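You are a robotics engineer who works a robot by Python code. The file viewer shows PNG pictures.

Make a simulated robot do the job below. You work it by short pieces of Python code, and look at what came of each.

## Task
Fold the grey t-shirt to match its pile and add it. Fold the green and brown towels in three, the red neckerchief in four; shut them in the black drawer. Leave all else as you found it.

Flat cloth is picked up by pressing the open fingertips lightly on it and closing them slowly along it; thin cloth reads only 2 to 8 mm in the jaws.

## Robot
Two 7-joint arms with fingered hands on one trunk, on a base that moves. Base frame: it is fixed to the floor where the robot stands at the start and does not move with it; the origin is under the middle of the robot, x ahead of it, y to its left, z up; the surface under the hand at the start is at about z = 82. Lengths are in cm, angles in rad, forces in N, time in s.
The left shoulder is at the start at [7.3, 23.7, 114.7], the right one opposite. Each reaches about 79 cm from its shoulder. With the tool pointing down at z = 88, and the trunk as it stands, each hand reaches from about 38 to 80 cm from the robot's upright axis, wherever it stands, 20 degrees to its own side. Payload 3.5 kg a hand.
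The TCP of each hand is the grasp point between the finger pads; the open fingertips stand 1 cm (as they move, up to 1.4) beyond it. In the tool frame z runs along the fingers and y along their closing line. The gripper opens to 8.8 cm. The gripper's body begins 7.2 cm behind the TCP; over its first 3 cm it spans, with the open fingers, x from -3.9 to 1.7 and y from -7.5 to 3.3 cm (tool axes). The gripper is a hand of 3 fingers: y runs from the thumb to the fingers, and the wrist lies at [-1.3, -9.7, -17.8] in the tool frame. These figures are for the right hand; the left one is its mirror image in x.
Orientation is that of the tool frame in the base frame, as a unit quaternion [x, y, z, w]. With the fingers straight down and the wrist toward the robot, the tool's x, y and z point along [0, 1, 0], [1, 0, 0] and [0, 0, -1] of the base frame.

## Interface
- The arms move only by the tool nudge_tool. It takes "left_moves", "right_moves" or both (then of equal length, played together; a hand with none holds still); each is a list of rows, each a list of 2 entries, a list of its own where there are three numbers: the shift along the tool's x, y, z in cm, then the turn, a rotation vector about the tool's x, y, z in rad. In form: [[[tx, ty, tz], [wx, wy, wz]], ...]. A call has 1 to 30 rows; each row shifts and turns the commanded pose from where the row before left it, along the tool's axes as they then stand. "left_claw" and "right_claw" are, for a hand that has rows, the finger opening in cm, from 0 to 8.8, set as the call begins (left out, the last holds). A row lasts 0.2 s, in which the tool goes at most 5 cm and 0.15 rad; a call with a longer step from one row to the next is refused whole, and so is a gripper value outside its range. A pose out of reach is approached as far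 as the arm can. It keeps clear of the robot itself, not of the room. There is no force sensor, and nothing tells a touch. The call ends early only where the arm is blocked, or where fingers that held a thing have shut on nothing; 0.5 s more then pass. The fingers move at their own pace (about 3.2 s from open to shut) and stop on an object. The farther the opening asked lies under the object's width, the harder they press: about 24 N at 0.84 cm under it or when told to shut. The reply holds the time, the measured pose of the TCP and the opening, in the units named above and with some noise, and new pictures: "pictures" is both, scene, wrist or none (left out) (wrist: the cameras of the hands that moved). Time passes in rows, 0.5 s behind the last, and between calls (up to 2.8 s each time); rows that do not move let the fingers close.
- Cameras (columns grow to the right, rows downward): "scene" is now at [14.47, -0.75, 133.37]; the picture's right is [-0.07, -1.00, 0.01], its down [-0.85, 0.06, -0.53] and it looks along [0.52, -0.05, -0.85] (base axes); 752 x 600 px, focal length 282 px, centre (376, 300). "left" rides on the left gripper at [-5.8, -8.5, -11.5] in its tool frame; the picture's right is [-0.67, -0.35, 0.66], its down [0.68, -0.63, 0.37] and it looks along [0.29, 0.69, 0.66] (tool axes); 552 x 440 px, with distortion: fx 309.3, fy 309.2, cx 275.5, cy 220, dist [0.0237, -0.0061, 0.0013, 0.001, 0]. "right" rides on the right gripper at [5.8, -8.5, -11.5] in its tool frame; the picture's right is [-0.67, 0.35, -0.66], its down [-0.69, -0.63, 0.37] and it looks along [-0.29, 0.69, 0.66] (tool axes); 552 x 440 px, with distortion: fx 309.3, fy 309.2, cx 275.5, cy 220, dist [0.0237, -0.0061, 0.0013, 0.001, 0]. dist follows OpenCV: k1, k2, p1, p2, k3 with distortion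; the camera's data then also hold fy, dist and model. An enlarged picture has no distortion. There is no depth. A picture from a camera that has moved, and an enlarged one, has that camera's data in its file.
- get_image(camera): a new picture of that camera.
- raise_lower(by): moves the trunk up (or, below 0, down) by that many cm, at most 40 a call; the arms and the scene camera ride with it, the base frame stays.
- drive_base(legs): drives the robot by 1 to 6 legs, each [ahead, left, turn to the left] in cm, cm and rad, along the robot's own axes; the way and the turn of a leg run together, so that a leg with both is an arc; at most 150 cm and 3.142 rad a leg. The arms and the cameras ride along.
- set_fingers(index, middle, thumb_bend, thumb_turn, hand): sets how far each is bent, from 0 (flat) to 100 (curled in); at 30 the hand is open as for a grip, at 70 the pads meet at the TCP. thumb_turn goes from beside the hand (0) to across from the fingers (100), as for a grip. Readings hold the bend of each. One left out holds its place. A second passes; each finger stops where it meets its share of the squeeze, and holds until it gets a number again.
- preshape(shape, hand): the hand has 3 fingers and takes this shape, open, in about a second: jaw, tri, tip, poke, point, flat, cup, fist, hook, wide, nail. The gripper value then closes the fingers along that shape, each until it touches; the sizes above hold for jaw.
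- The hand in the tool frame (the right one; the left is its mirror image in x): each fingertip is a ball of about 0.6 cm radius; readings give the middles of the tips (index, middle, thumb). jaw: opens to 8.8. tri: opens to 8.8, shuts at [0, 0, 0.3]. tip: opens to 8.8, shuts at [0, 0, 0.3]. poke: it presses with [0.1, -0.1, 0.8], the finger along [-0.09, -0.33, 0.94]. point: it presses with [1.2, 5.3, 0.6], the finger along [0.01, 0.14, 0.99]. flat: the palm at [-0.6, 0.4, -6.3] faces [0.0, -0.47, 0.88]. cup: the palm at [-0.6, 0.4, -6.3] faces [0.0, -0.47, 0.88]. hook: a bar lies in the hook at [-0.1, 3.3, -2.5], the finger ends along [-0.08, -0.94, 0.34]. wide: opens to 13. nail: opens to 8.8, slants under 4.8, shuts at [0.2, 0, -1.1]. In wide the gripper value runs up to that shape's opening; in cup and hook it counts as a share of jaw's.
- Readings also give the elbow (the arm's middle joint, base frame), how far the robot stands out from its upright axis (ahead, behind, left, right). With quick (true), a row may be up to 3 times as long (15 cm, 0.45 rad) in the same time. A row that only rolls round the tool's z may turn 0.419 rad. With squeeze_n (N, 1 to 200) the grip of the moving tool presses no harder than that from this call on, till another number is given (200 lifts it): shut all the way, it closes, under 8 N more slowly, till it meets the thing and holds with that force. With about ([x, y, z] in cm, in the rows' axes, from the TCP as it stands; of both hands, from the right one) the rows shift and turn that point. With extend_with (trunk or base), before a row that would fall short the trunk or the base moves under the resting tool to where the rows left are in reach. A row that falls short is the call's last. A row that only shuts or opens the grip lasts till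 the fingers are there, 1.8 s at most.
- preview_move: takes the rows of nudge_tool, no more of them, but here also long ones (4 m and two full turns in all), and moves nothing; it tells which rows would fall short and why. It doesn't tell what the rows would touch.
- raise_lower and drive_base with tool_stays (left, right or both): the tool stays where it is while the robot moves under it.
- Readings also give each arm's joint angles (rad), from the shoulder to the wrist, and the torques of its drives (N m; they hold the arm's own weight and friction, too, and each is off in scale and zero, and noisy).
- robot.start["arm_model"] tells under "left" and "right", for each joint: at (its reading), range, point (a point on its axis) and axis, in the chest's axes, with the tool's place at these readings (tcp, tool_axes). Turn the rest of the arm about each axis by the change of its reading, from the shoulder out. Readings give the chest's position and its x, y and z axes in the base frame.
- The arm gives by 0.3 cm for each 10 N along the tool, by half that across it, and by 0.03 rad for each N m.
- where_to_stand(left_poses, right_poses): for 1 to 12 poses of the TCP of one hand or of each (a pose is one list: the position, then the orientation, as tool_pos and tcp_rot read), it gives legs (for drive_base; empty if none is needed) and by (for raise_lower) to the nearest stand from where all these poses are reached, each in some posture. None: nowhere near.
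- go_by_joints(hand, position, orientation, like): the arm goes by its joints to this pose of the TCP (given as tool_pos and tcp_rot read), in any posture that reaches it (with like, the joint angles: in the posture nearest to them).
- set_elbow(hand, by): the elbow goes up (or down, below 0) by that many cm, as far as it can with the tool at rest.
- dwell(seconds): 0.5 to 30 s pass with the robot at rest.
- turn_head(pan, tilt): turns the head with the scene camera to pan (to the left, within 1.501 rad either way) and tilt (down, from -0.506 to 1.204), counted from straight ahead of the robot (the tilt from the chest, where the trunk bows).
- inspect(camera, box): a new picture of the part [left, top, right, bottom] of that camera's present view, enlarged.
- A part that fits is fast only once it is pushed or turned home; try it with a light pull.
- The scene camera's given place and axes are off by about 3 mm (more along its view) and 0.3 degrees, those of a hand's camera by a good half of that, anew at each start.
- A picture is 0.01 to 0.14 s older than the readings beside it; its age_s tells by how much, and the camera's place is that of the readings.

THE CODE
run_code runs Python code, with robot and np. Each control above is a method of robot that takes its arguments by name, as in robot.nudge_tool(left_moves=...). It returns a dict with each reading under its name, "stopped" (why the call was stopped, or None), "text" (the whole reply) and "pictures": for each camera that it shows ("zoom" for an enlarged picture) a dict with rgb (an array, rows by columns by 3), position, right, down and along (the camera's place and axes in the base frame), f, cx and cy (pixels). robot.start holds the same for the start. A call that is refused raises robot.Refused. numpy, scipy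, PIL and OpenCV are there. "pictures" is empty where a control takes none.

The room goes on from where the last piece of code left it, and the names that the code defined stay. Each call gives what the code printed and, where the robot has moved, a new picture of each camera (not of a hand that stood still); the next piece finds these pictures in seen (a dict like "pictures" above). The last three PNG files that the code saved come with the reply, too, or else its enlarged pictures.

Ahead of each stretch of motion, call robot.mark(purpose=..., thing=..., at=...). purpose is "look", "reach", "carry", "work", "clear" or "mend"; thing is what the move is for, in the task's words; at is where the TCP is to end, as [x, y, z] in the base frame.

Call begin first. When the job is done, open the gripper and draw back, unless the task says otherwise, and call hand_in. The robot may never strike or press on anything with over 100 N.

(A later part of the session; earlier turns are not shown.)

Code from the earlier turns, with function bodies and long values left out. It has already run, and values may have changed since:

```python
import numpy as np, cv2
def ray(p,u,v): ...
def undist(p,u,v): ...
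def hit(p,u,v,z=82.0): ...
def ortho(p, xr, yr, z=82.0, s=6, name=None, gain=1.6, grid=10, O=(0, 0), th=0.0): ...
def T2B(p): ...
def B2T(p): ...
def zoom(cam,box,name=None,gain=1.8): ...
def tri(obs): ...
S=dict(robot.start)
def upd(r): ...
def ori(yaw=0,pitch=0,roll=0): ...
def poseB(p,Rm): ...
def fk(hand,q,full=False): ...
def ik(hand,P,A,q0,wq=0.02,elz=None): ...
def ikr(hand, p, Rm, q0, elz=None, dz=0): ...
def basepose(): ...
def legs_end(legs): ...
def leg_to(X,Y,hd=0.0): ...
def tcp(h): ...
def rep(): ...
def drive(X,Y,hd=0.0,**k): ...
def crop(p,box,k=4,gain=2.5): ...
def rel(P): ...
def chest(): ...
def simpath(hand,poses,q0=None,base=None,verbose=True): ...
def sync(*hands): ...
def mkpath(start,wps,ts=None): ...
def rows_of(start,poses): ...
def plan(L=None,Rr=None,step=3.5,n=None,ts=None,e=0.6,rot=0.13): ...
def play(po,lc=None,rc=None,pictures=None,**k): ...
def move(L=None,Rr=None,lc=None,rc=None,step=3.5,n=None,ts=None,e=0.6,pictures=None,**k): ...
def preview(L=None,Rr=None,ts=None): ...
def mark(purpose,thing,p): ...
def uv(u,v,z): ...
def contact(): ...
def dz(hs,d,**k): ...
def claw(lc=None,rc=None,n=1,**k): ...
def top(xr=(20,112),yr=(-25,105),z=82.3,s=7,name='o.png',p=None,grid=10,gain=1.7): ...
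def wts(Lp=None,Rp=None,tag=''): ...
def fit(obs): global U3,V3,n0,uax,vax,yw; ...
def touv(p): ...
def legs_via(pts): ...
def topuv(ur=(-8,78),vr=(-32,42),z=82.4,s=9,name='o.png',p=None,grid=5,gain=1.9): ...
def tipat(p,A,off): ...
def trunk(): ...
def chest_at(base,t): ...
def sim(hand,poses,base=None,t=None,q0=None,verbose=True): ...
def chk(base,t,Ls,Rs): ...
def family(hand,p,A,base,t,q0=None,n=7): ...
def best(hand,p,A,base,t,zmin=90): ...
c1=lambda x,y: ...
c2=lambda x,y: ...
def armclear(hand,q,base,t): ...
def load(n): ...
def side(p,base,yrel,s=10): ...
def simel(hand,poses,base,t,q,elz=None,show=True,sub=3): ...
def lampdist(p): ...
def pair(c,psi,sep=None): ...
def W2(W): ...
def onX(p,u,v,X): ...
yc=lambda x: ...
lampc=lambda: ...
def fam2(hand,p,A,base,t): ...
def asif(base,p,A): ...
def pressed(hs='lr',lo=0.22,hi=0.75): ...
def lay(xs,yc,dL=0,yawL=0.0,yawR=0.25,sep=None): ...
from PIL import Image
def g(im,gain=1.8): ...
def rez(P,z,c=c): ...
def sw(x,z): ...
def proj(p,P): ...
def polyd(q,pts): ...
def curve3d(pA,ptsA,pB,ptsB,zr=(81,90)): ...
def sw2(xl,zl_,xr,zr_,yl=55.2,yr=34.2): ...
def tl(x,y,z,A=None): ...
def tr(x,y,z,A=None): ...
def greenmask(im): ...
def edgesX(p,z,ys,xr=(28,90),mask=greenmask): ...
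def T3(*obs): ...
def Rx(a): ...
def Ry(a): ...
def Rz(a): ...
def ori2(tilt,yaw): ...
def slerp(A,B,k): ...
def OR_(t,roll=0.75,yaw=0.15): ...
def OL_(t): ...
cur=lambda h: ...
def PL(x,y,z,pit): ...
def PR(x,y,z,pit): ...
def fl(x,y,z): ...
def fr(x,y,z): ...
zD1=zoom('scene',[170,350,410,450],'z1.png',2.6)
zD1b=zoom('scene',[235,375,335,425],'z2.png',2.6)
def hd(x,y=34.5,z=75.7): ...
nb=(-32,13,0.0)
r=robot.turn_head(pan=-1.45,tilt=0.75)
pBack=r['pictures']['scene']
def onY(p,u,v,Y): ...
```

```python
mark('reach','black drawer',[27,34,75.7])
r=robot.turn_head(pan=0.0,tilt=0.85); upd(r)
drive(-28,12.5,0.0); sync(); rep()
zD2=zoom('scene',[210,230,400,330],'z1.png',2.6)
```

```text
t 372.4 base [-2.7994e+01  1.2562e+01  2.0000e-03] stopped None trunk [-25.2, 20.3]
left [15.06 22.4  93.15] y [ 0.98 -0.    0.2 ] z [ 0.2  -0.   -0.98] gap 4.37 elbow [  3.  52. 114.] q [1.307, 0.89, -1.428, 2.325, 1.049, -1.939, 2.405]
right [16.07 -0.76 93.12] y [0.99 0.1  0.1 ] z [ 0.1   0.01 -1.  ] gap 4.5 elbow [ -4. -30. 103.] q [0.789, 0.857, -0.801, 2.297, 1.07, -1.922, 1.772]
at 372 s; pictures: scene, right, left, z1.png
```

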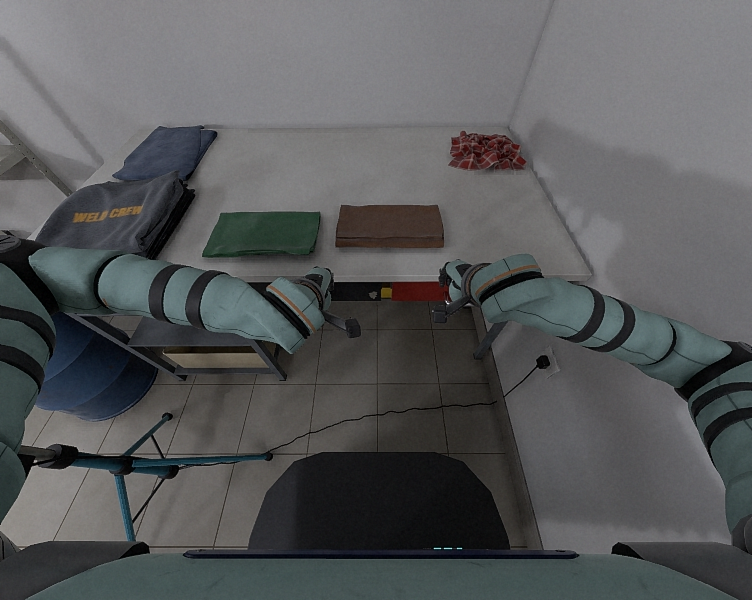

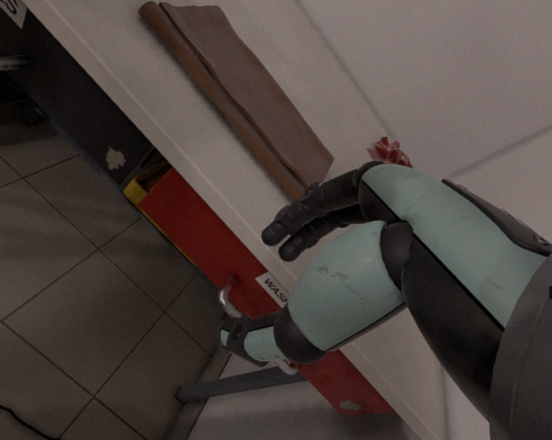

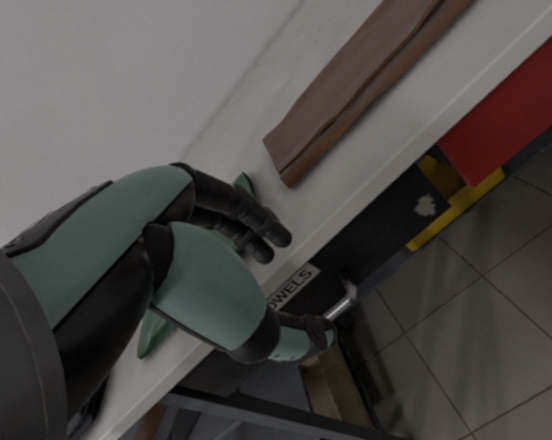

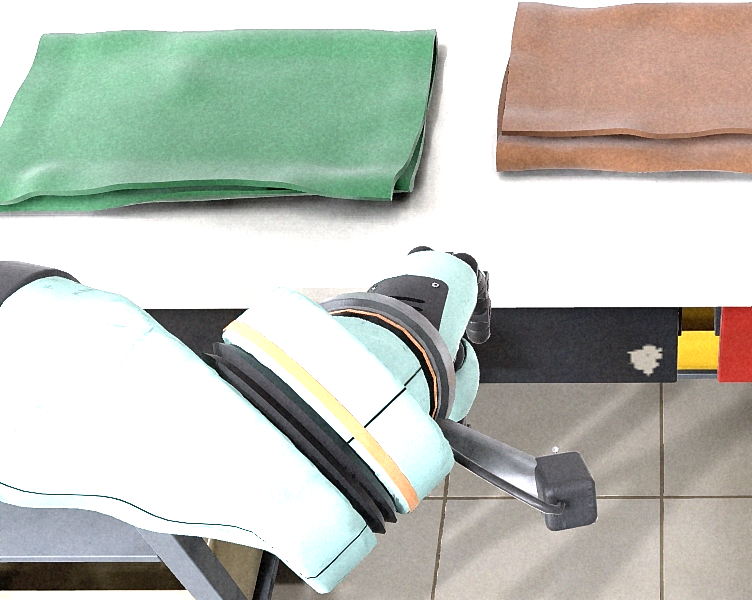

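```python
zl=zoom('left',[280,130,480,345],'z2.png',3.5)
zr=zoom('right',[0,0,200,220],'z3.png',3.5)
```

```text
at 372 s; pictures: z2.png, z3.png
```

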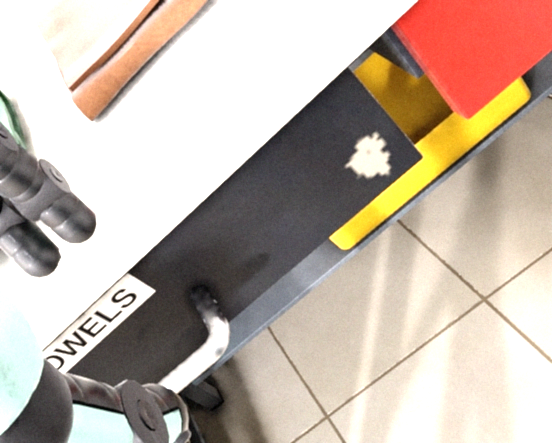

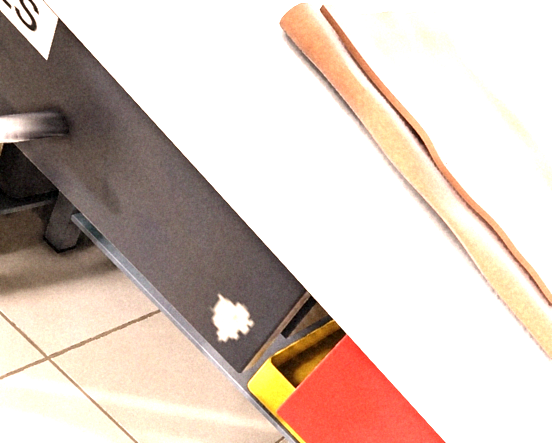

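```python
print('front lower right',T3((zl,421,158),(zr,243,372),(zD2,677,382),(zD1,677,275)))
print('post root',T3((zl,200,294),(zr,62,124),(zD1b,630,207)))
print('bar corner',T3((zl,219,335),(zD1b,610,340)))
print('bar',curve3d(zl,[(200,362),(180,379)],zD1b,[(150,349),(600,349)],zr=(68,82)))
for z in (74,75,76): print(z,[B2T(hit(zD1b,u,v,z)).round(1).tolist() for u,v in [(135,340),(370,349),(370,327),(370,372),(620,335)]])
print('label corner',T3((zl,154,290),(zr,47,59)))
```

```text
front lower right [31.5 11.5 69.5]
post root [31.4 26.5 73.3]
bar corner [27.6 26.6 73.6]
bar [[27.53, 29.0, 72.8, np.float64(0.1)], [27.54, 30.66, 72.75, np.float64(0.0)]]
74 [[27.5, 39.7, 74.0], [27.3, 33.0, 74.0], [27.9, 33.1, 74.0], [26.7, 32.9, 74.0], [27.7, 26.0, 74.0]]
75 [[27.3, 39.3, 75.0], [27.1, 32.7, 75.0], [27.7, 32.8, 75.0], [26.5, 32.6, 75.0], [27.5, 25.8, 75.0]]
76 [[27.1, 38.9, 76.0], [26.9, 32.4, 76.0], [27.5, 32.5, 76.0], [26.3, 32.3, 76.0], [27.3, 25.6, 76.0]]
label corner [31.9 28.6 75.5]
at 372 s; pictures: none, as the robot has not moved
```

```python
AHd=ori(0,0.9); BAR=np.array([27.4,34.0,73.3]); GH=BAR+0.6*AHd[:,2]
P=[(np.array([17.5,30,85]),ori(0,0.6)),(GH-6.5*AHd[:,2],AHd)]
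preview(P+[(GH,AHd),(GH+[-30,0,0],AHd)],None)
mark('reach','black drawer',GH)
move(P,None,lc=4.4,step=3)
rep()
zl=zoom('left',[150,130,502,410],'z2.png',3.5)
```

```text
left hand would fall short: row 27, 28 (row 27: the arm would meet the robot's body; short by 2.2 cm and 0.0 rad; the last pose is in reach with the trunk moved by -5.0 cm; with extend_with the robot looks for a place from which the rows are in reach)
left fingertips at the last pose, as now bent (base frame): [[13.6, 30.6, 74.9], [14.2, 31.9, 74.9], [10.5, 32.5, 70.5]]
t 374.7 base [-2.7976e+01  1.2570e+01  2.0000e-03] stopped None trunk [-25.2, 20.3]
left [22.81 34.05 76.85] y [0.62 0.   0.78] z [ 0.78 -0.01 -0.62] gap 4.4 elbow [ -6.  55. 100.] q [0.763, 0.829, -1.604, 1.614, -0.483, -1.569, 2.744]
right [16.21 -0.71 93.08] y [0.99 0.1  0.1 ] z [ 0.1   0.01 -1.  ] gap 4.5 elbow [ -4. -30. 103.] q [0.791, 0.857, -0.799, 2.297, 1.072, -1.923, 1.773]
at 375 s; pictures: scene, left, z2.png
```

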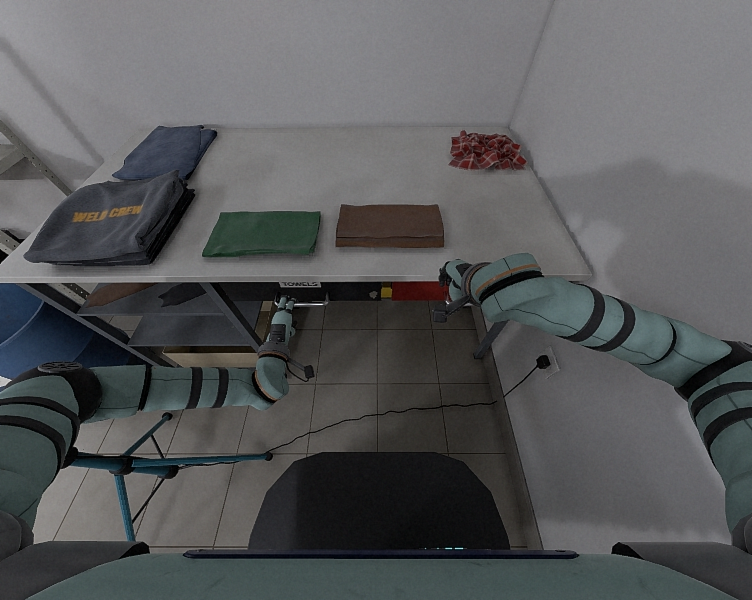

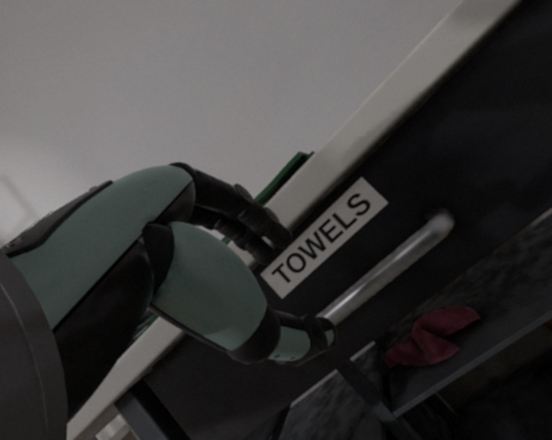

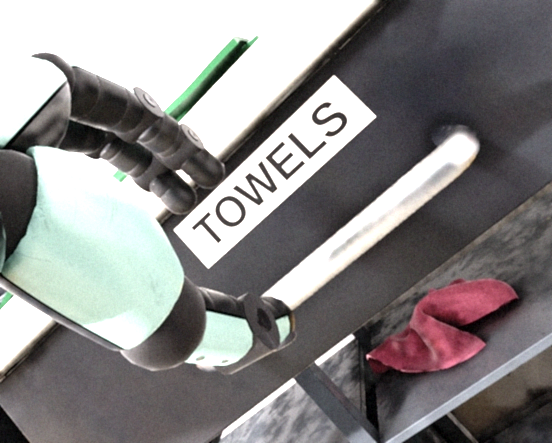

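```python
b=curve3d(zl,[(440,167),(370,230),(300,286)],zD1b,[(100,349),(620,349)],zr=(68,80)); print(b)
print([onX(zl,u,v,27.4) for u,v in [(440,167),(370,230),(300,286)]])
print('table edge low',[onX(zl,u,v,30.0) for u,v in [(370,0),(240,135)]],'drawer top',[onX(zl,u,v,31.5) for u,v in [(384,3),(250,140)]])
```

```text
[[27.39, 28.04, 73.2, np.float64(2.4)], [27.38, 31.4, 73.05, np.float64(3.6)], [27.55, 35.0, 73.05, np.float64(2.6)]]
[array([27.4       , 28.0390318 , 73.19812128]), array([27.4       , 31.40100456, 73.04625017]), array([27.4       , 34.94513291, 73.08426722])]
table edge low [array([30.        , 25.2832617 , 79.42959311]), array([30.        , 33.04881104, 79.23100518])] drawer top [array([31.5       , 24.77667736, 79.04981838]), array([31.5       , 33.19328752, 78.84754349])]
at 375 s; pictures: none, as the robot has not moved
```

```python
BAR=np.array([27.4,34.0,73.1]); GH=BAR+0.6*AHd[:,2]
move([(GH,AHd)],None,step=2.0)
claw(0,None,squeeze_n=18)
contact()
mark('work','black drawer',GH+[-28,0,0])
move([(GH+[-3,0,0],AHd)],None,step=0.8)
contact()
zs=zoom('scene',[210,250,400,350],'z1.png',2.6)
```

```text
left dz [ 0.18  0.05 -0.32] z 72.41 gap 0.34 tips [[-0.51, 0.73, 0.23], [0.9, 0.52, 0.19], [-0.15, -0.16, 0.08]] tq [12.93, 3.03, 4.74, 1.02, -0.87, -1.29, 0.08]
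right dz [ 0.24  0.07 -0.11] z 93.01 gap 4.5 tips [[0.47, 2.76, 0.24], [-0.9, 2.86, 0.35], [0.06, -2.91, 0.25]] tq [12.61, 3.43, 7.09, 1.87, -0.16, -0.08, 0.01]
left dz [ 0.17 -0.   -0.33] z 72.4 gap 0.22 tips [[-0.31, 0.68, 0.32], [0.9, 0.52, 0.19], [0.05, -0.21, 0.12]] tq [12.65, 4.08, 5.14, 1.38, -0.94, -1.42, 0.08]
right dz [ 0.18  0.05 -0.07] z 93.05 gap 4.5 tips [[0.47, 2.76, 0.24], [-0.9, 2.86, 0.35], [0.06, -2.91, 0.25]] tq [12.46, 2.88, 6.67, 1.57, -0.25, 0.09, -0.06]
at 380 s; pictures: scene, left, z1.png
```

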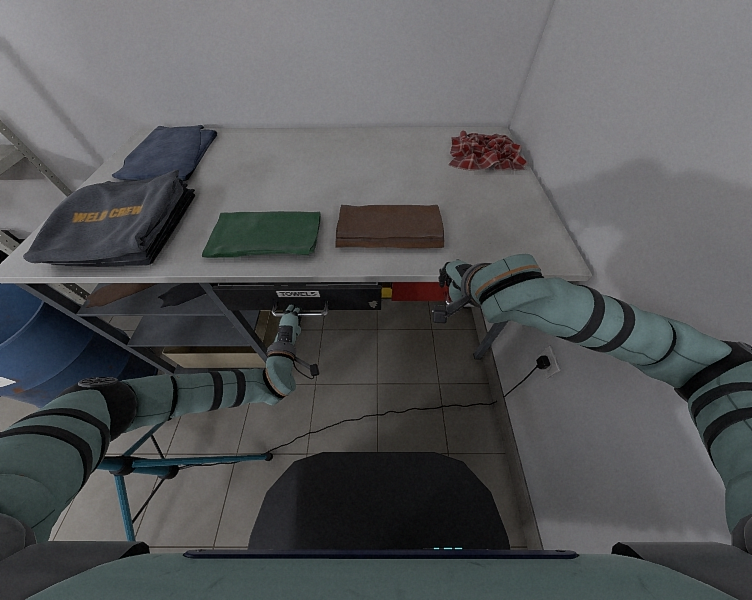

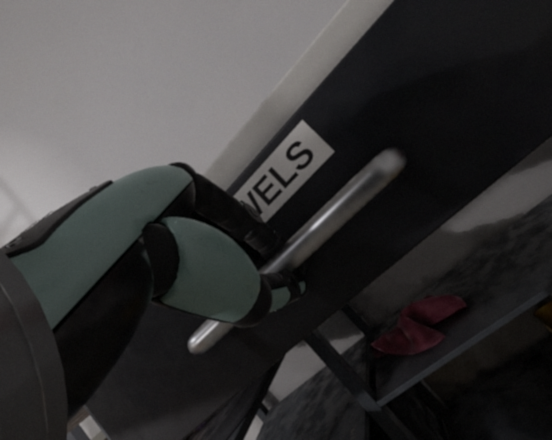

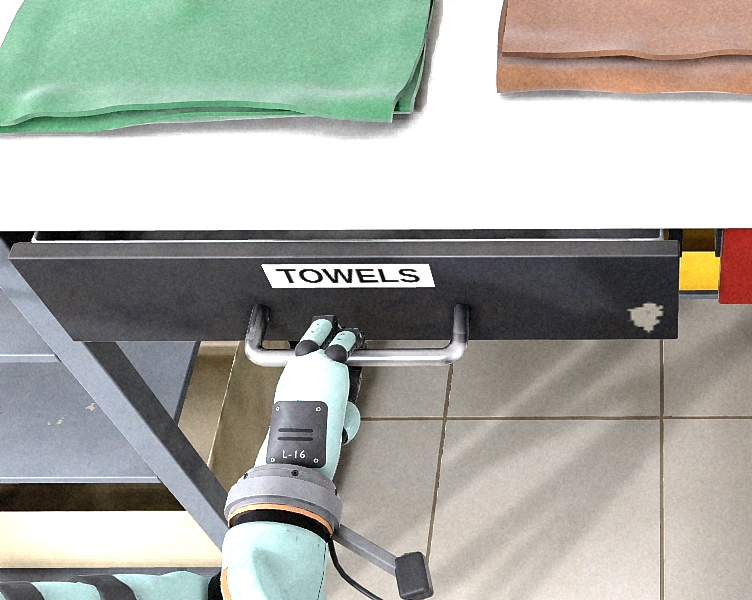

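```python
def err(h): 
    t_=tcp(h); p_=t_[0] if isinstance(t_,tuple) else t_
    return np.array(p_)-cur(h)[0]
for D,st in ((17,2.0),(20.5,1.2),(23.5,1.0),(26,0.9)):
    move([(GH+[-D,0,0],AHd)],None,step=st)
    e=err('left'); print(D,e.round(2),S['left_finger_gap'])
    if e[0]>0.55: break
rep()
zs=zoom('scene',[150,250,430,450],'z1.png',2.6)
```

```text
17 [ 0.16  0.09 -0.3 ] 0.15
20.5 [ 0.25  0.08 -0.28] 0.15
23.5 [ 0.74  0.02 -0.3 ] 0.09
t 385.0 base [-2.7981e+01  1.2557e+01  2.0000e-03] stopped None trunk [-25.2, 20.3]
left [ 5.11 34.02 72.43] y [0.62 0.   0.78] z [ 0.78  0.   -0.62] gap 0.09 elbow [-17.  57.  95.] q [0.312, 0.827, -1.553, 1.751, -0.771, -1.812, 2.772]
right [16.26 -0.7  93.03] y [0.99 0.1  0.1 ] z [ 0.1   0.01 -1.  ] gap 4.5 elbow [ -4. -30. 103.] q [0.787, 0.855, -0.801, 2.293, 1.066, -1.918, 1.77]
at 385 s; pictures: scene, left, z1.png
```

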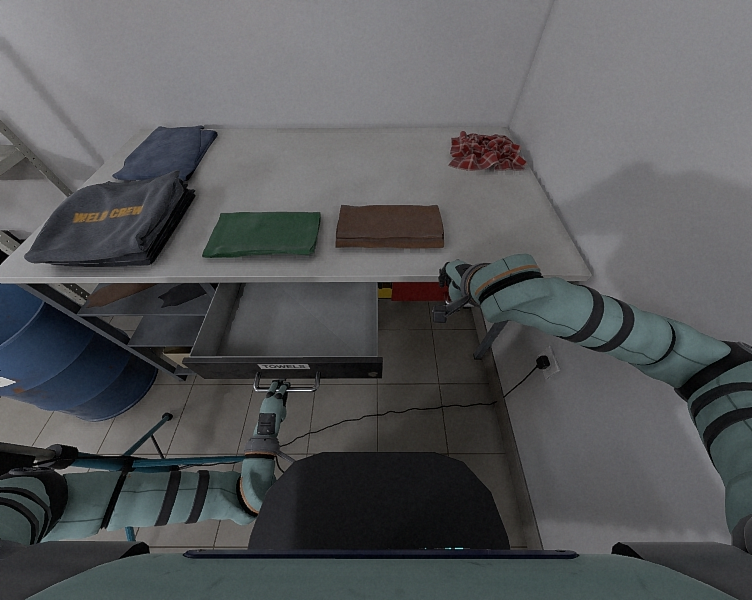

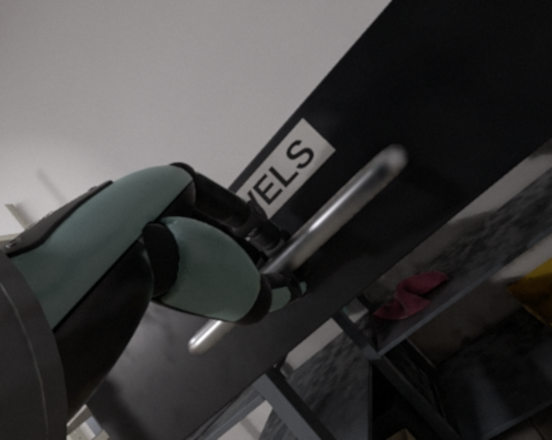

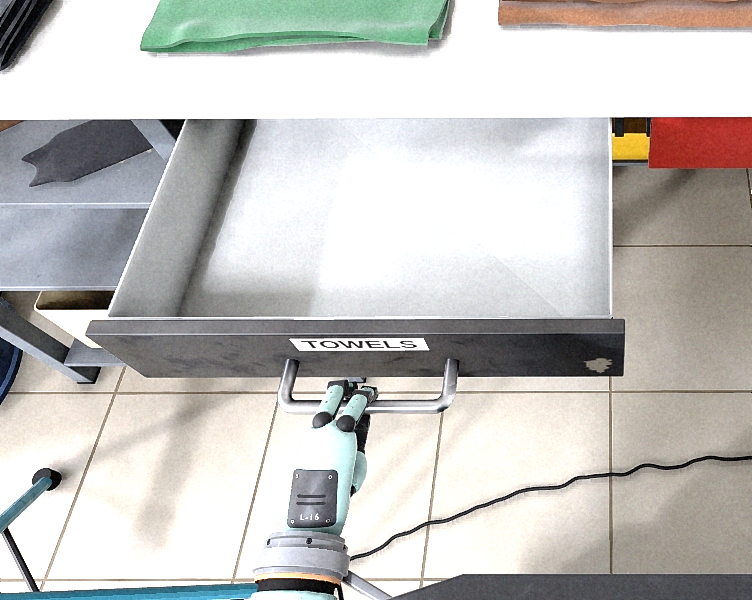

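```python
mark('clear','black drawer',[3,34,84])
p0=cur('left')[0]
move([(p0+[0.6,0,-0.1],AHd)],None,lc=4.6,n=7,squeeze_n=200)
move([(np.array([2.2,34,75.3]),AHd),(np.array([3,33,83]),ori(0,0.7)),(np.array([14,28,90]),ori(0,0.4))],None,step=3)
rep()
zl=zoom('left',[0,0,552,440],'z2.png',2.5)
zs=zoom('scene',[170,190,470,400],'z1.png',2.2)
```

```text
!! STOP None ['left'] [array([ -9.3,   6. , -16.9])]
t: 388.8
left_tool_pos: [18.23, 29.07, 73.07]
left_tcp_rot: [0.756, 0.49, 0.236, 0.364]
left_finger_gap: 4.53
left_shape: jaw
left_bend: [49.0, 49.0, 50.0, 100.0]
left_fingertips: [[-0.5, 2.91, 0.37], [0.97, 2.89, 0.25], [0.03, -3.03, 0.26]]
left_joint angles: [0.307, 0.84, -1.548, 1.782, -0.775, -1.812, 2.752]
left_joint torques: [4.84, 4.04, 2.55, 2.14, -0.5, -0.56, 0.06]
left_elbow: [7.3, 59.0,
Traceback (most recent call last):
  File "code175", line 4, in <module>
    move([(np.array([2.2,34,75.3]),AHd),(np.array([3,33,83]),ori(0,0.7)),(np.array([14,28,90]),ori(0,0.4))],None,step=3)
    ~~~~^^^^^^^^^^^^^^^^^^^^^^^^^^^^^^^^^^^^^^^^^^^^^^^^^^^^^^^^^^^^^^^^^^^^^^^^^^^^^^^^^^^^^^^^^^^^^^^^^^^^^^^^^^^^^^^^
  File "code16", line 45, in move
    return play(po,lc,rc,pictures,**k)
  File "code16", line 41, in play
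    print('!! STOP',r['stopped'],bad,[ (tcp(h)[0]-CMD[h][0]).round(1) for h in po]); print(r['text'][:400]); sync(*po.keys()); raise RuntimeError('stopped')
                                                                                                                               ^^^^^^^^^^^^^^^^^^^^^^^^^^^^^
RuntimeError: stopped
at 389 s; pictures: scene, left
```

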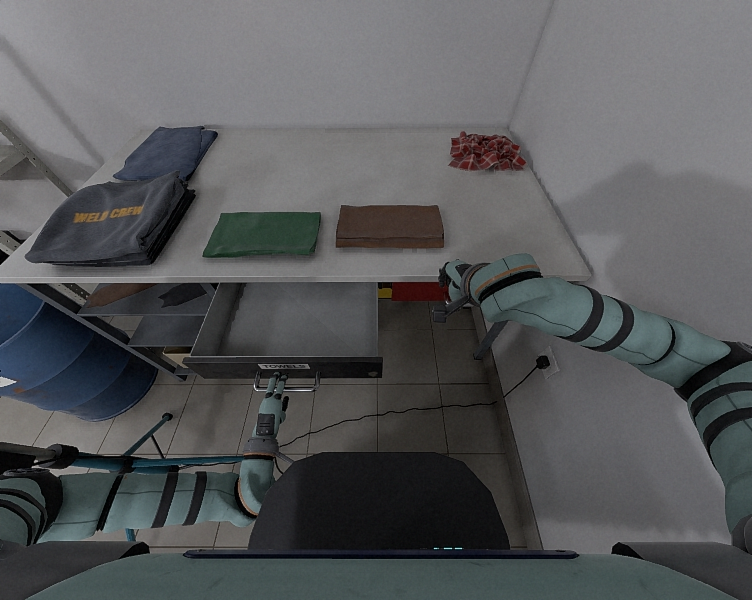

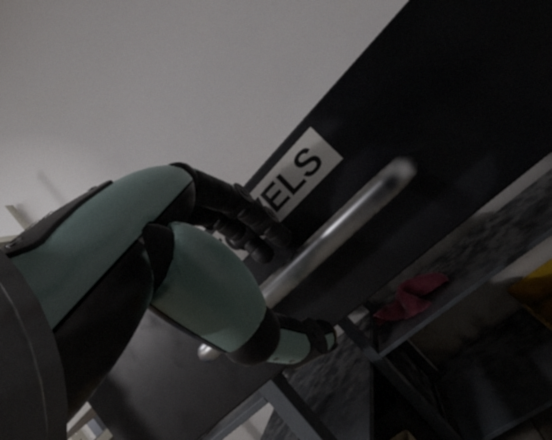

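```python
t=S['text']; print(t[t.find('left_elbow'):][:1500]); rep()
```

```text
left_elbow: [7.3, 59.0, 95.5]
left hand out of reach, approached as far as the arm can: row 1 (row 1: the arm would meet the robot's body; short by 0.4 cm and 0.0 rad)
right_tool_pos: [14.48, -7.26, 93.07]
right_tcp_rot: [0.81, 0.585, 0.029, 0.04]
right_finger_gap: 4.5
right_shape: jaw
right_bend: [50.0, 49.0, 50.0, 100.0]
right_fingertips: [[0.47, 2.76, 0.24], [-0.9, 2.86, 0.35], [0.06, -2.91, 0.25]]
right_joint angles: [0.789, 0.855, -0.803, 2.292, 1.066, -1.916, 1.768]
right_joint torques: [12.69, 3.03, 6.77, 1.57, -0.25, 0.09, -0.03]
right_elbow: [-15.5, -25.6, 103.1]
left joints allow a turn about the tool's z of: [0.0, -0.349]
trunk travel left (down, up): [-25.2, 20.3]
robot x, y, heading: [-20.38, 22.92, -0.42]
stands out: [50.0, 26.0, 51.0, 50.0]
chest position: [-20.16, 23.01, 117.61]
chest axes: [[0.9072, -0.4058, -0.1109], [0.4083, 0.9128, -0.0002], [0.1013, -0.0451, 0.9938]]
head pan, tilt: [-0.002, 0.85]
t 388.8 base [-2.7976e+01  1.2570e+01  2.0000e-03] stopped None trunk [-25.2, 20.3]
left [ 4.73 33.99 73.07] y [0.62 0.   0.78] z [ 0.78  0.   -0.62] gap 4.53 elbow [-17.  57.  95.] q [0.307, 0.84, -1.548, 1.782, -0.775, -1.812, 2.752]
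right [16.18 -0.7  93.07] y [0.99 0.1  0.1 ] z [ 0.1   0.01 -1.  ] gap 4.5 elbow [ -4. -30. 103.] q [0.789, 0.855, -0.803, 2.292, 1.066, -1.916, 1.768]
at 389 s; pictures: none, as the robot has not moved
```

```python
P=[(np.array([4.3,36.0,74.4]),ori(0,0.75)),(np.array([3.0,37,77.5]),ori(0,0.58)),(np.array([4,36,84]),ori(0,0.45)),(np.array([16,29,90]),ori(0,0.35))]
preview(P,None)
```

```text
left hand would fall short: row 7 (row 7: joint 4 at its end (1 is at the shoulder); short by 2.2 cm and 0.017 rad; another posture of the arm reaches the last pose; with extend_with the robot looks for a place from which the rows are in reach)
left fingertips at the last pose, as now bent (base frame): [[28.9, 18.3, 90.7], [29.5, 19.6, 90.7], [24.0, 21.0, 88.8]]
at 389 s; pictures: scene
```

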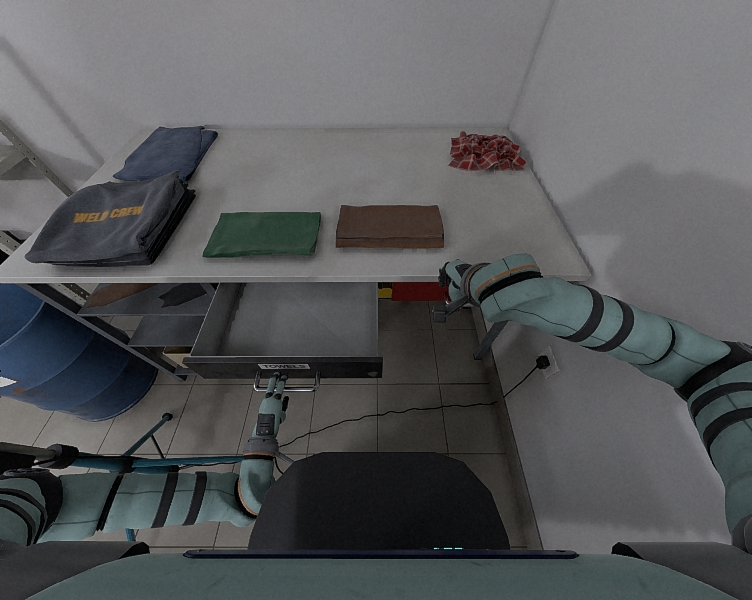

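```python
P=[(np.array([4.3,36.0,74.4]),ori(0,0.75)),(np.array([3.3,37,77.3]),ori(0,0.6)),(np.array([5.0,37,80.6]),ori(0,0.55)),(np.array([10.5,35,84.3]),ori(0,0.5)),(np.array([20,29,88]),ori(0,0.4))]
import io,contextlib
def okprev(L,Rr):
    b=io.StringIO()
    with contextlib.redirect_stdout(b): preview(L,Rr)
    t=b.getvalue(); ok='every row is in reach' in t
    if not ok: print(t[:700])
    return ok
if okprev(P,None):
    move(P,None,step=2.6); rep()
    zl=zoom('left',[0,0,552,440],'z2.png',2.5)
    zs=zoom('scene',[170,190,470,400],'z1.png',2.2)
```

```text
t 392.3 base [-2.7976e+01  1.2570e+01  2.0000e-03] stopped None trunk [-25.2, 20.3]
left [20.03 28.93 87.99] y [0.92 0.   0.39] z [ 0.39  0.   -0.92] gap 4.53 elbow [ -3.  57. 107.] q [0.915, 0.998, -1.283, 2.196, 0.429, -1.607, 2.108]
right [16.23 -0.72 93.06] y [0.99 0.1  0.1 ] z [ 0.1   0.01 -1.  ] gap 4.5 elbow [ -4. -30. 103.] q [0.789, 0.855, -0.801, 2.295, 1.07, -1.922, 1.772]
at 392 s; pictures: scene, left, z2.png, z1.png
```

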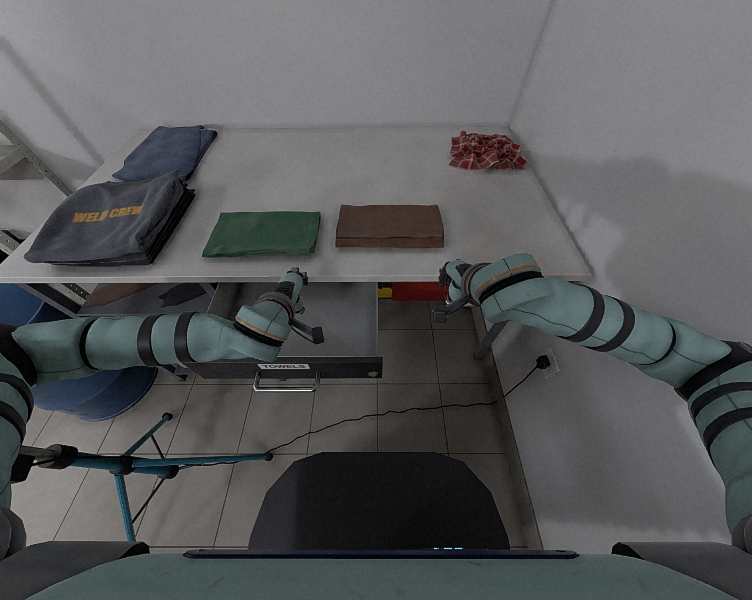

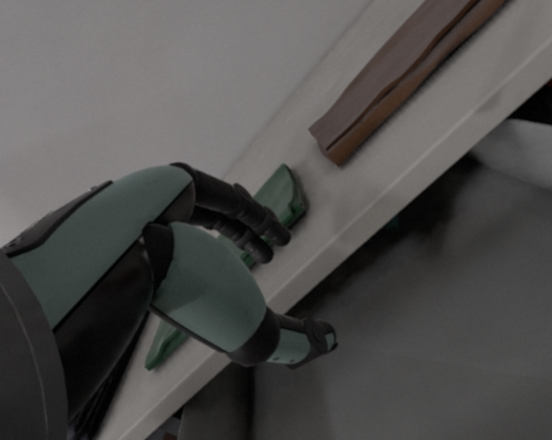

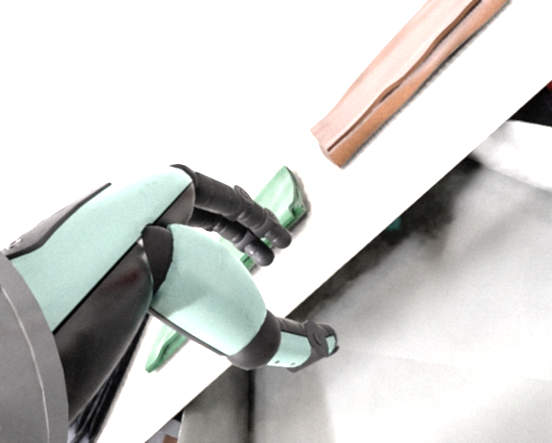

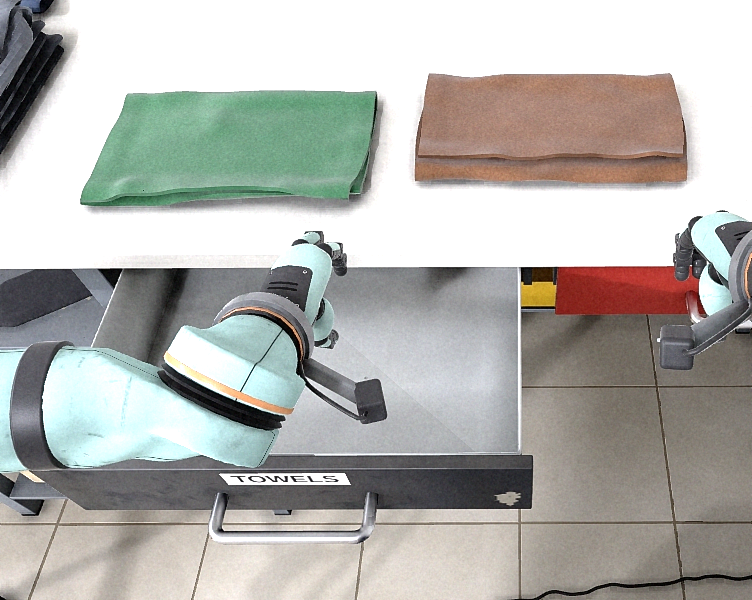

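```python
zl2=zoom('left',[290,130,490,320],'z2.png',6)
pr=robot.get_image(camera='right')['pictures']['right']
Image.fromarray(g(pr['rgb'],3.0)).save('z3.png')
for z in (70,70.5,71): print(z,'L cam floor edges',[B2T(hit(zl,u,v,z)).round(1).tolist() for u,v in [(252,440),(255,375),(480,165),(550,187),(397,226)]])
print('scene: walls top z=78',[B2T(hit(zs,u,v,78)).round(1).tolist() for u,v in [(122,270),(95,340),(520,270),(520,450),(300,453)]])
print('front top z=79',[B2T(hit(zs,u,v,79)).round(1).tolist() for u,v in [(531,456),(531,466),(300,456),(300,466)]])
print('front bottom z=69.5',[B2T(hit(zs,u,v,69.5)).round(1).tolist() for u,v in [(531,508),(82,510)]])
print('floor left',[B2T(hit(zs,u,v,z)).round(1).tolist() for z in (70,71) for u,v in [(178,272),(155,335)]])
```

```text
70 L cam floor edges [[29.7, 53.3, 70.0], [38.2, 52.8, 70.0], [41.0, 13.5, 70.0], [32.3, 12.9, 70.0], [42.6, 24.7, 70.0]]
70.5 L cam floor edges [[29.3, 52.7, 70.5], [37.6, 52.2, 70.5], [40.3, 13.7, 70.5], [31.8, 13.1, 70.5], [41.9, 24.7, 70.5]]
71 L cam floor edges [[28.9, 52.1, 71.0], [36.9, 51.6, 71.0], [39.7, 13.9, 71.0], [31.3, 13.3, 71.0], [41.2, 24.7, 71.0]]
scene: walls top z=78 [[31.1, 54.7, 78.0], [22.3, 54.5, 78.0], [31.1, 12.3, 78.0], [10.5, 12.4, 78.0], [10.3, 32.1, 78.0]]
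front top z=79 [[9.5, 11.4, 79.0], [8.6, 11.4, 79.0], [9.6, 31.7, 79.0], [8.6, 31.5, 79.0]]
front bottom z=69.5 [[8.2, 11.3, 69.5], [8.0, 55.1, 69.5]]
floor left [[37.1, 53.5, 70.0], [28.1, 53.6, 70.0], [36.3, 52.9, 71.0], [27.4, 53.0, 71.0]]
at 392 s; pictures: z2.png, z3.png
```

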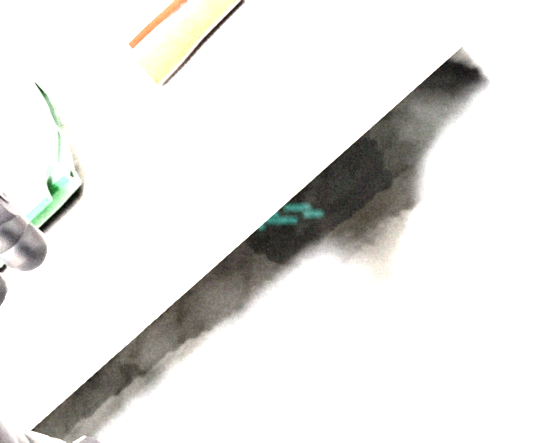

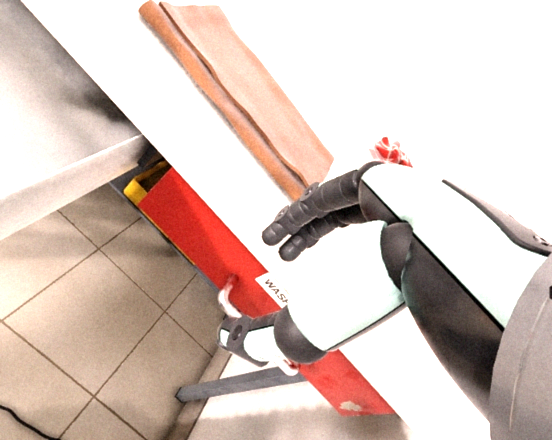

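```python
TB2=(0,-3.0,0.25)
def GP(x,y,z,pit,yaw=0.0): 
    A=ori(yaw,pit); return (tipat([x,y,z],A,TB2),A)
WL=[(np.array([33,23,89]),ori(0,0.3)),GP(38.5,19.7,85.3,0.22)]; WR=[(np.array([33,-1.5,91]),ori(0,0.2)),GP(38.5,-2.0,85.3,0.22)]
mark('reach','brown towel',WL[-1][0])
if okprev(WL+[GP(38.7,19.7,82.6,0.22)],WR+[GP(38.7,-2,82.6,0.22)]):
    move(WL,WR,lc=4.6,rc=4.6,step=3); rep()
    zl=zoom('left',[200,160,552,440],'z2.png',2.8)
    zr=zoom('right',[0,160,352,440],'z3.png',2.6)
```

```text
t 395.8 base [-2.7972e+01  1.2561e+01  2.0000e-03] stopped None trunk [-25.2, 20.3]
left [41.43 19.71 86.2 ] y [ 0.98 -0.    0.22] z [ 0.22  0.   -0.98] gap 4.53 elbow [  7.  39. 109.] q [1.321, 0.421, -1.3, 0.974, 0.784, -0.988, 1.494]
right [41.48 -1.95 86.11] y [0.98 0.   0.22] z [ 0.22 -0.   -0.98] gap 4.5 elbow [  4. -19. 104.] q [1.079, 0.513, -0.88, 1.096, 0.67, -1.038, 1.187]
at 396 s; pictures: scene, right, left, z2.png, z3.png
```

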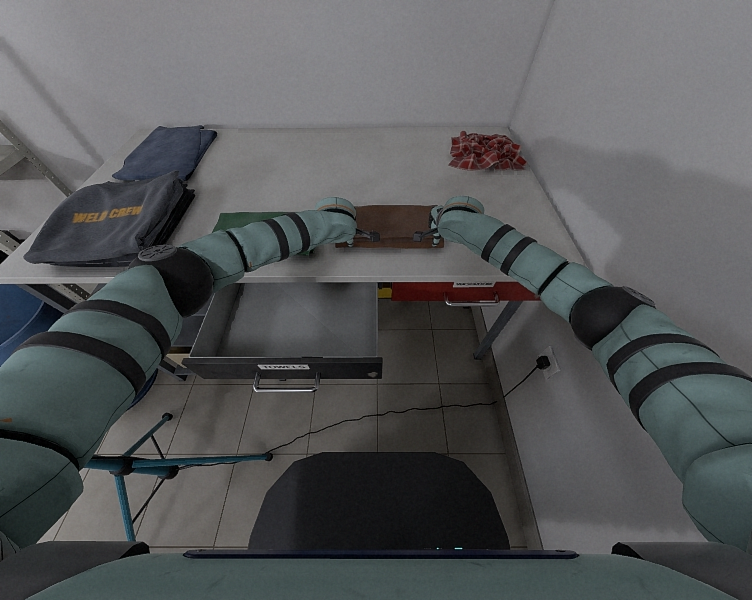

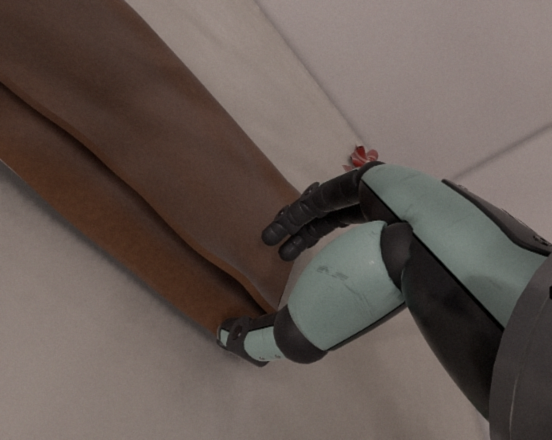

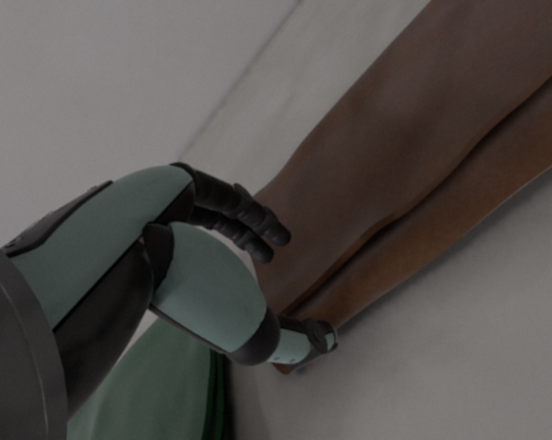

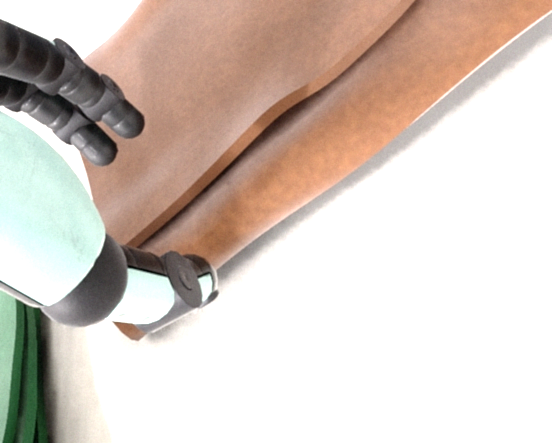

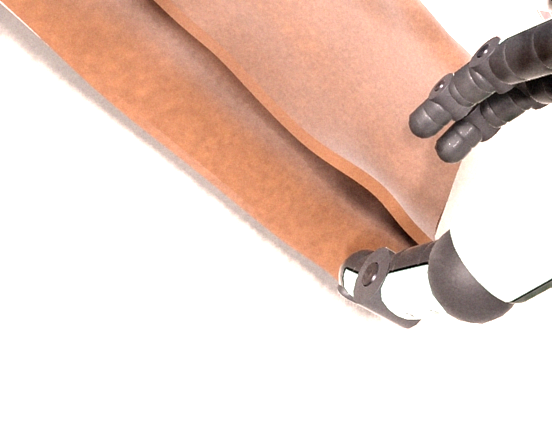

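```python
for z in (82.4,82.7): print(z,'fold L',[B2T(hit(zl,u,v,z)).round(1).tolist() for u,v in [(138,339),(225,262),(300,208)]],'R',[B2T(hit(zr,u,v,z)).round(1).tolist() for u,v in [(335,278),(270,230),(200,178)]])
for z in (83.7,84.2): print(z,'Bend L',[B2T(hit(zl,u,v,z)).round(1).tolist() for u,v in [(135,235),(200,178),(270,110)]],'R',[B2T(hit(zr,u,v,z)).round(1).tolist() for u,v in [(425,232),(370,180),(310,140)]])
```

```text
82.4 fold L [[40.1, 24.3, 82.4], [40.3, 20.0, 82.4], [40.1, 16.9, 82.4]] R [[40.2, -2.7, 82.4], [40.1, 0.1, 82.4], [39.9, 2.7, 82.4]]
82.7 fold L [[39.9, 24.0, 82.7], [40.1, 19.9, 82.7], [39.9, 16.8, 82.7]] R [[40.0, -2.5, 82.7], [39.8, 0.2, 82.7], [39.7, 2.7, 82.7]]
83.7 Bend L [[42.6, 22.3, 83.7], [42.6, 18.9, 83.7], [42.8, 15.6, 83.7]] R [[43.2, -4.7, 83.7], [43.3, -1.7, 83.7], [42.8, 0.9, 83.7]]
84.2 Bend L [[42.1, 21.9, 84.2], [42.1, 18.7, 84.2], [42.3, 15.5, 84.2]] R [[42.7, -4.4, 84.2], [42.8, -1.5, 84.2], [42.3, 1.1, 84.2]]
at 396 s; pictures: none, as the robot has not moved
```

```python
gL=GP(38.95,19.7,82.6,0.22); gR=GP(38.95,-2.0,82.6,0.22); print(gL[0])
move([gL],[gR],step=1.0)
contact()
move([(gL[0]+[0,0,0.05],ori(0,0.55))],[(gR[0]+[0,0,0.05],ori(0,0.55))],lc=0,rc=0,n=9,e=0)
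contact()
zl=zoom('left',[200,160,552,440],'z2.png',2.8)
zr=zoom('right',[0,160,352,440],'z3.png',2.6)
```

```text
[41.82313494 19.7        83.49866323]
left dz [-0.04 -0.    0.12] z 83.62 gap 4.53 tips [[-0.5, 2.91, 0.37], [0.97, 2.89, 0.25], [0.03, -3.03, 0.26]] tq [17.84, 1.91, 4.48, -0.37, -0.03, -0.08, -0.07]
right dz [0.02 0.05 0.1 ] z 83.6 gap 4.5 tips [[0.47, 2.76, 0.24], [-0.9, 2.86, 0.35], [-0.12, -2.98, 0.19]] tq [17.46, 1.95, 4.57, 1.33, 0.22, 0.14, -0.04]
left dz [-0.14 -0.07  0.21] z 83.76 gap 0.06 tips [[-0.5, 0.44, 0.44], [0.92, 0.44, 0.53], [-0.04, -1.42, 0.28]] tq [15.22, 2.22, 4.5, 0.04, -0.02, -0.25, 0.0]
right dz [0.   0.17 0.25] z 83.8 gap 0.0 tips [[0.58, 0.59, 0.53], [-0.97, 0.4, 0.48], [0.06, -1.35, 0.37]] tq [12.76, 2.18, 3.59, 0.7, 0.37, -0.13, -0.06]
at 400 s; pictures: scene, right, left, z2.png, z3.png
```

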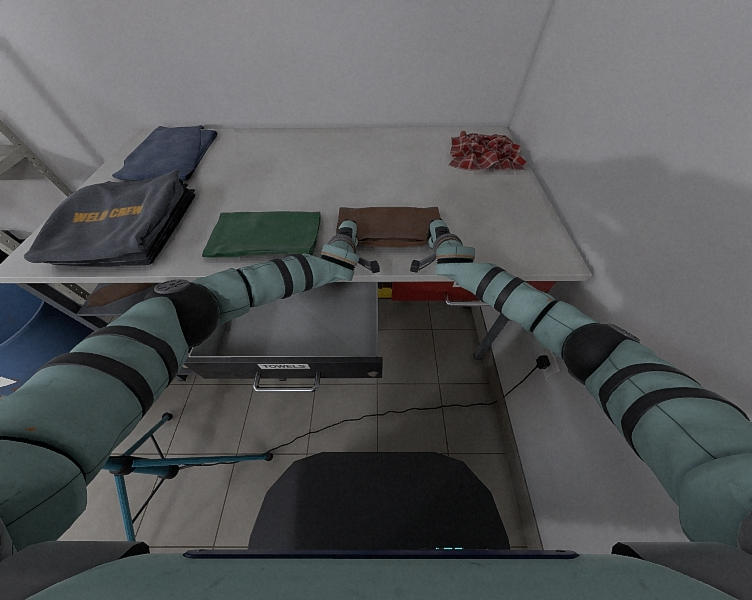

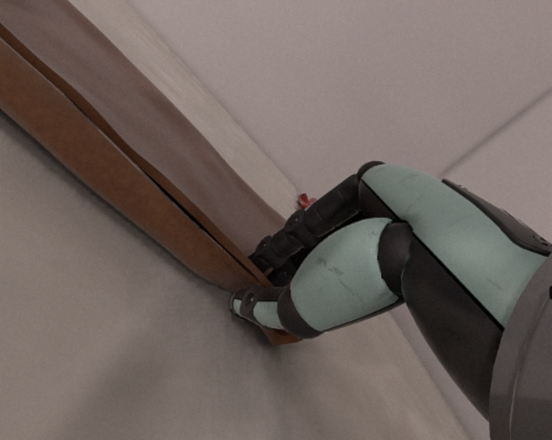

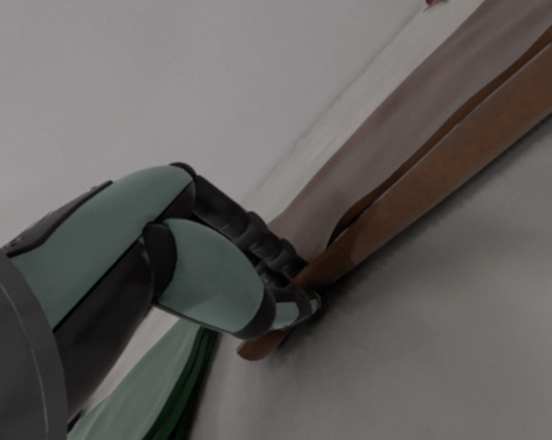

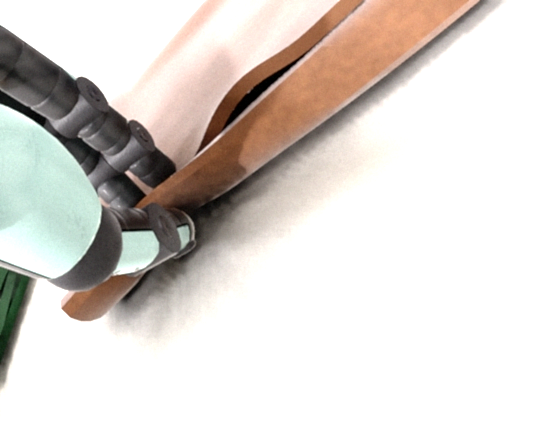

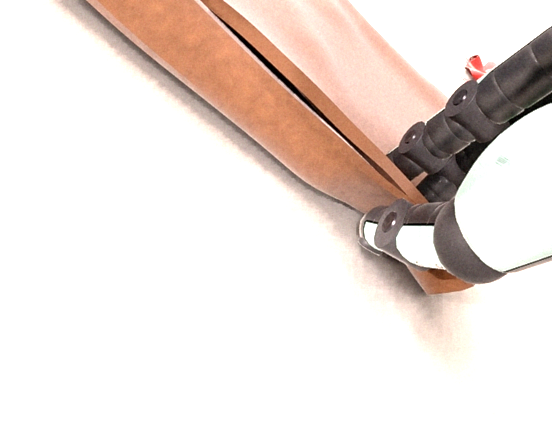

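```python
mark('carry','brown towel',[42,9,90])
move([(np.array([42.3,19.7,89.5]),ori(0,0.55))],[(np.array([42.3,-2.0,89.5]),ori(0,0.55))],step=1.5)
print(S['left_fingertips'],S['right_fingertips'])
zl=zoom('left',[200,160,552,440],'z2.png',2.8)
zr=zoom('right',[0,160,352,440],'z3.png',2.6)
zs=zoom('scene',[310,170,470,280],'z1.png',2.2)
```

```text
[[-0.49, 0.47, 0.44], [1.07, 0.27, 0.39], [-0.01, -1.11, 0.34]] [[0.52, 0.39, 0.41], [-0.93, 0.4, 0.35], [-0.02, -1.06, 0.24]]
at 401 s; pictures: scene, right, left, z2.png, z3.png, z1.png
```

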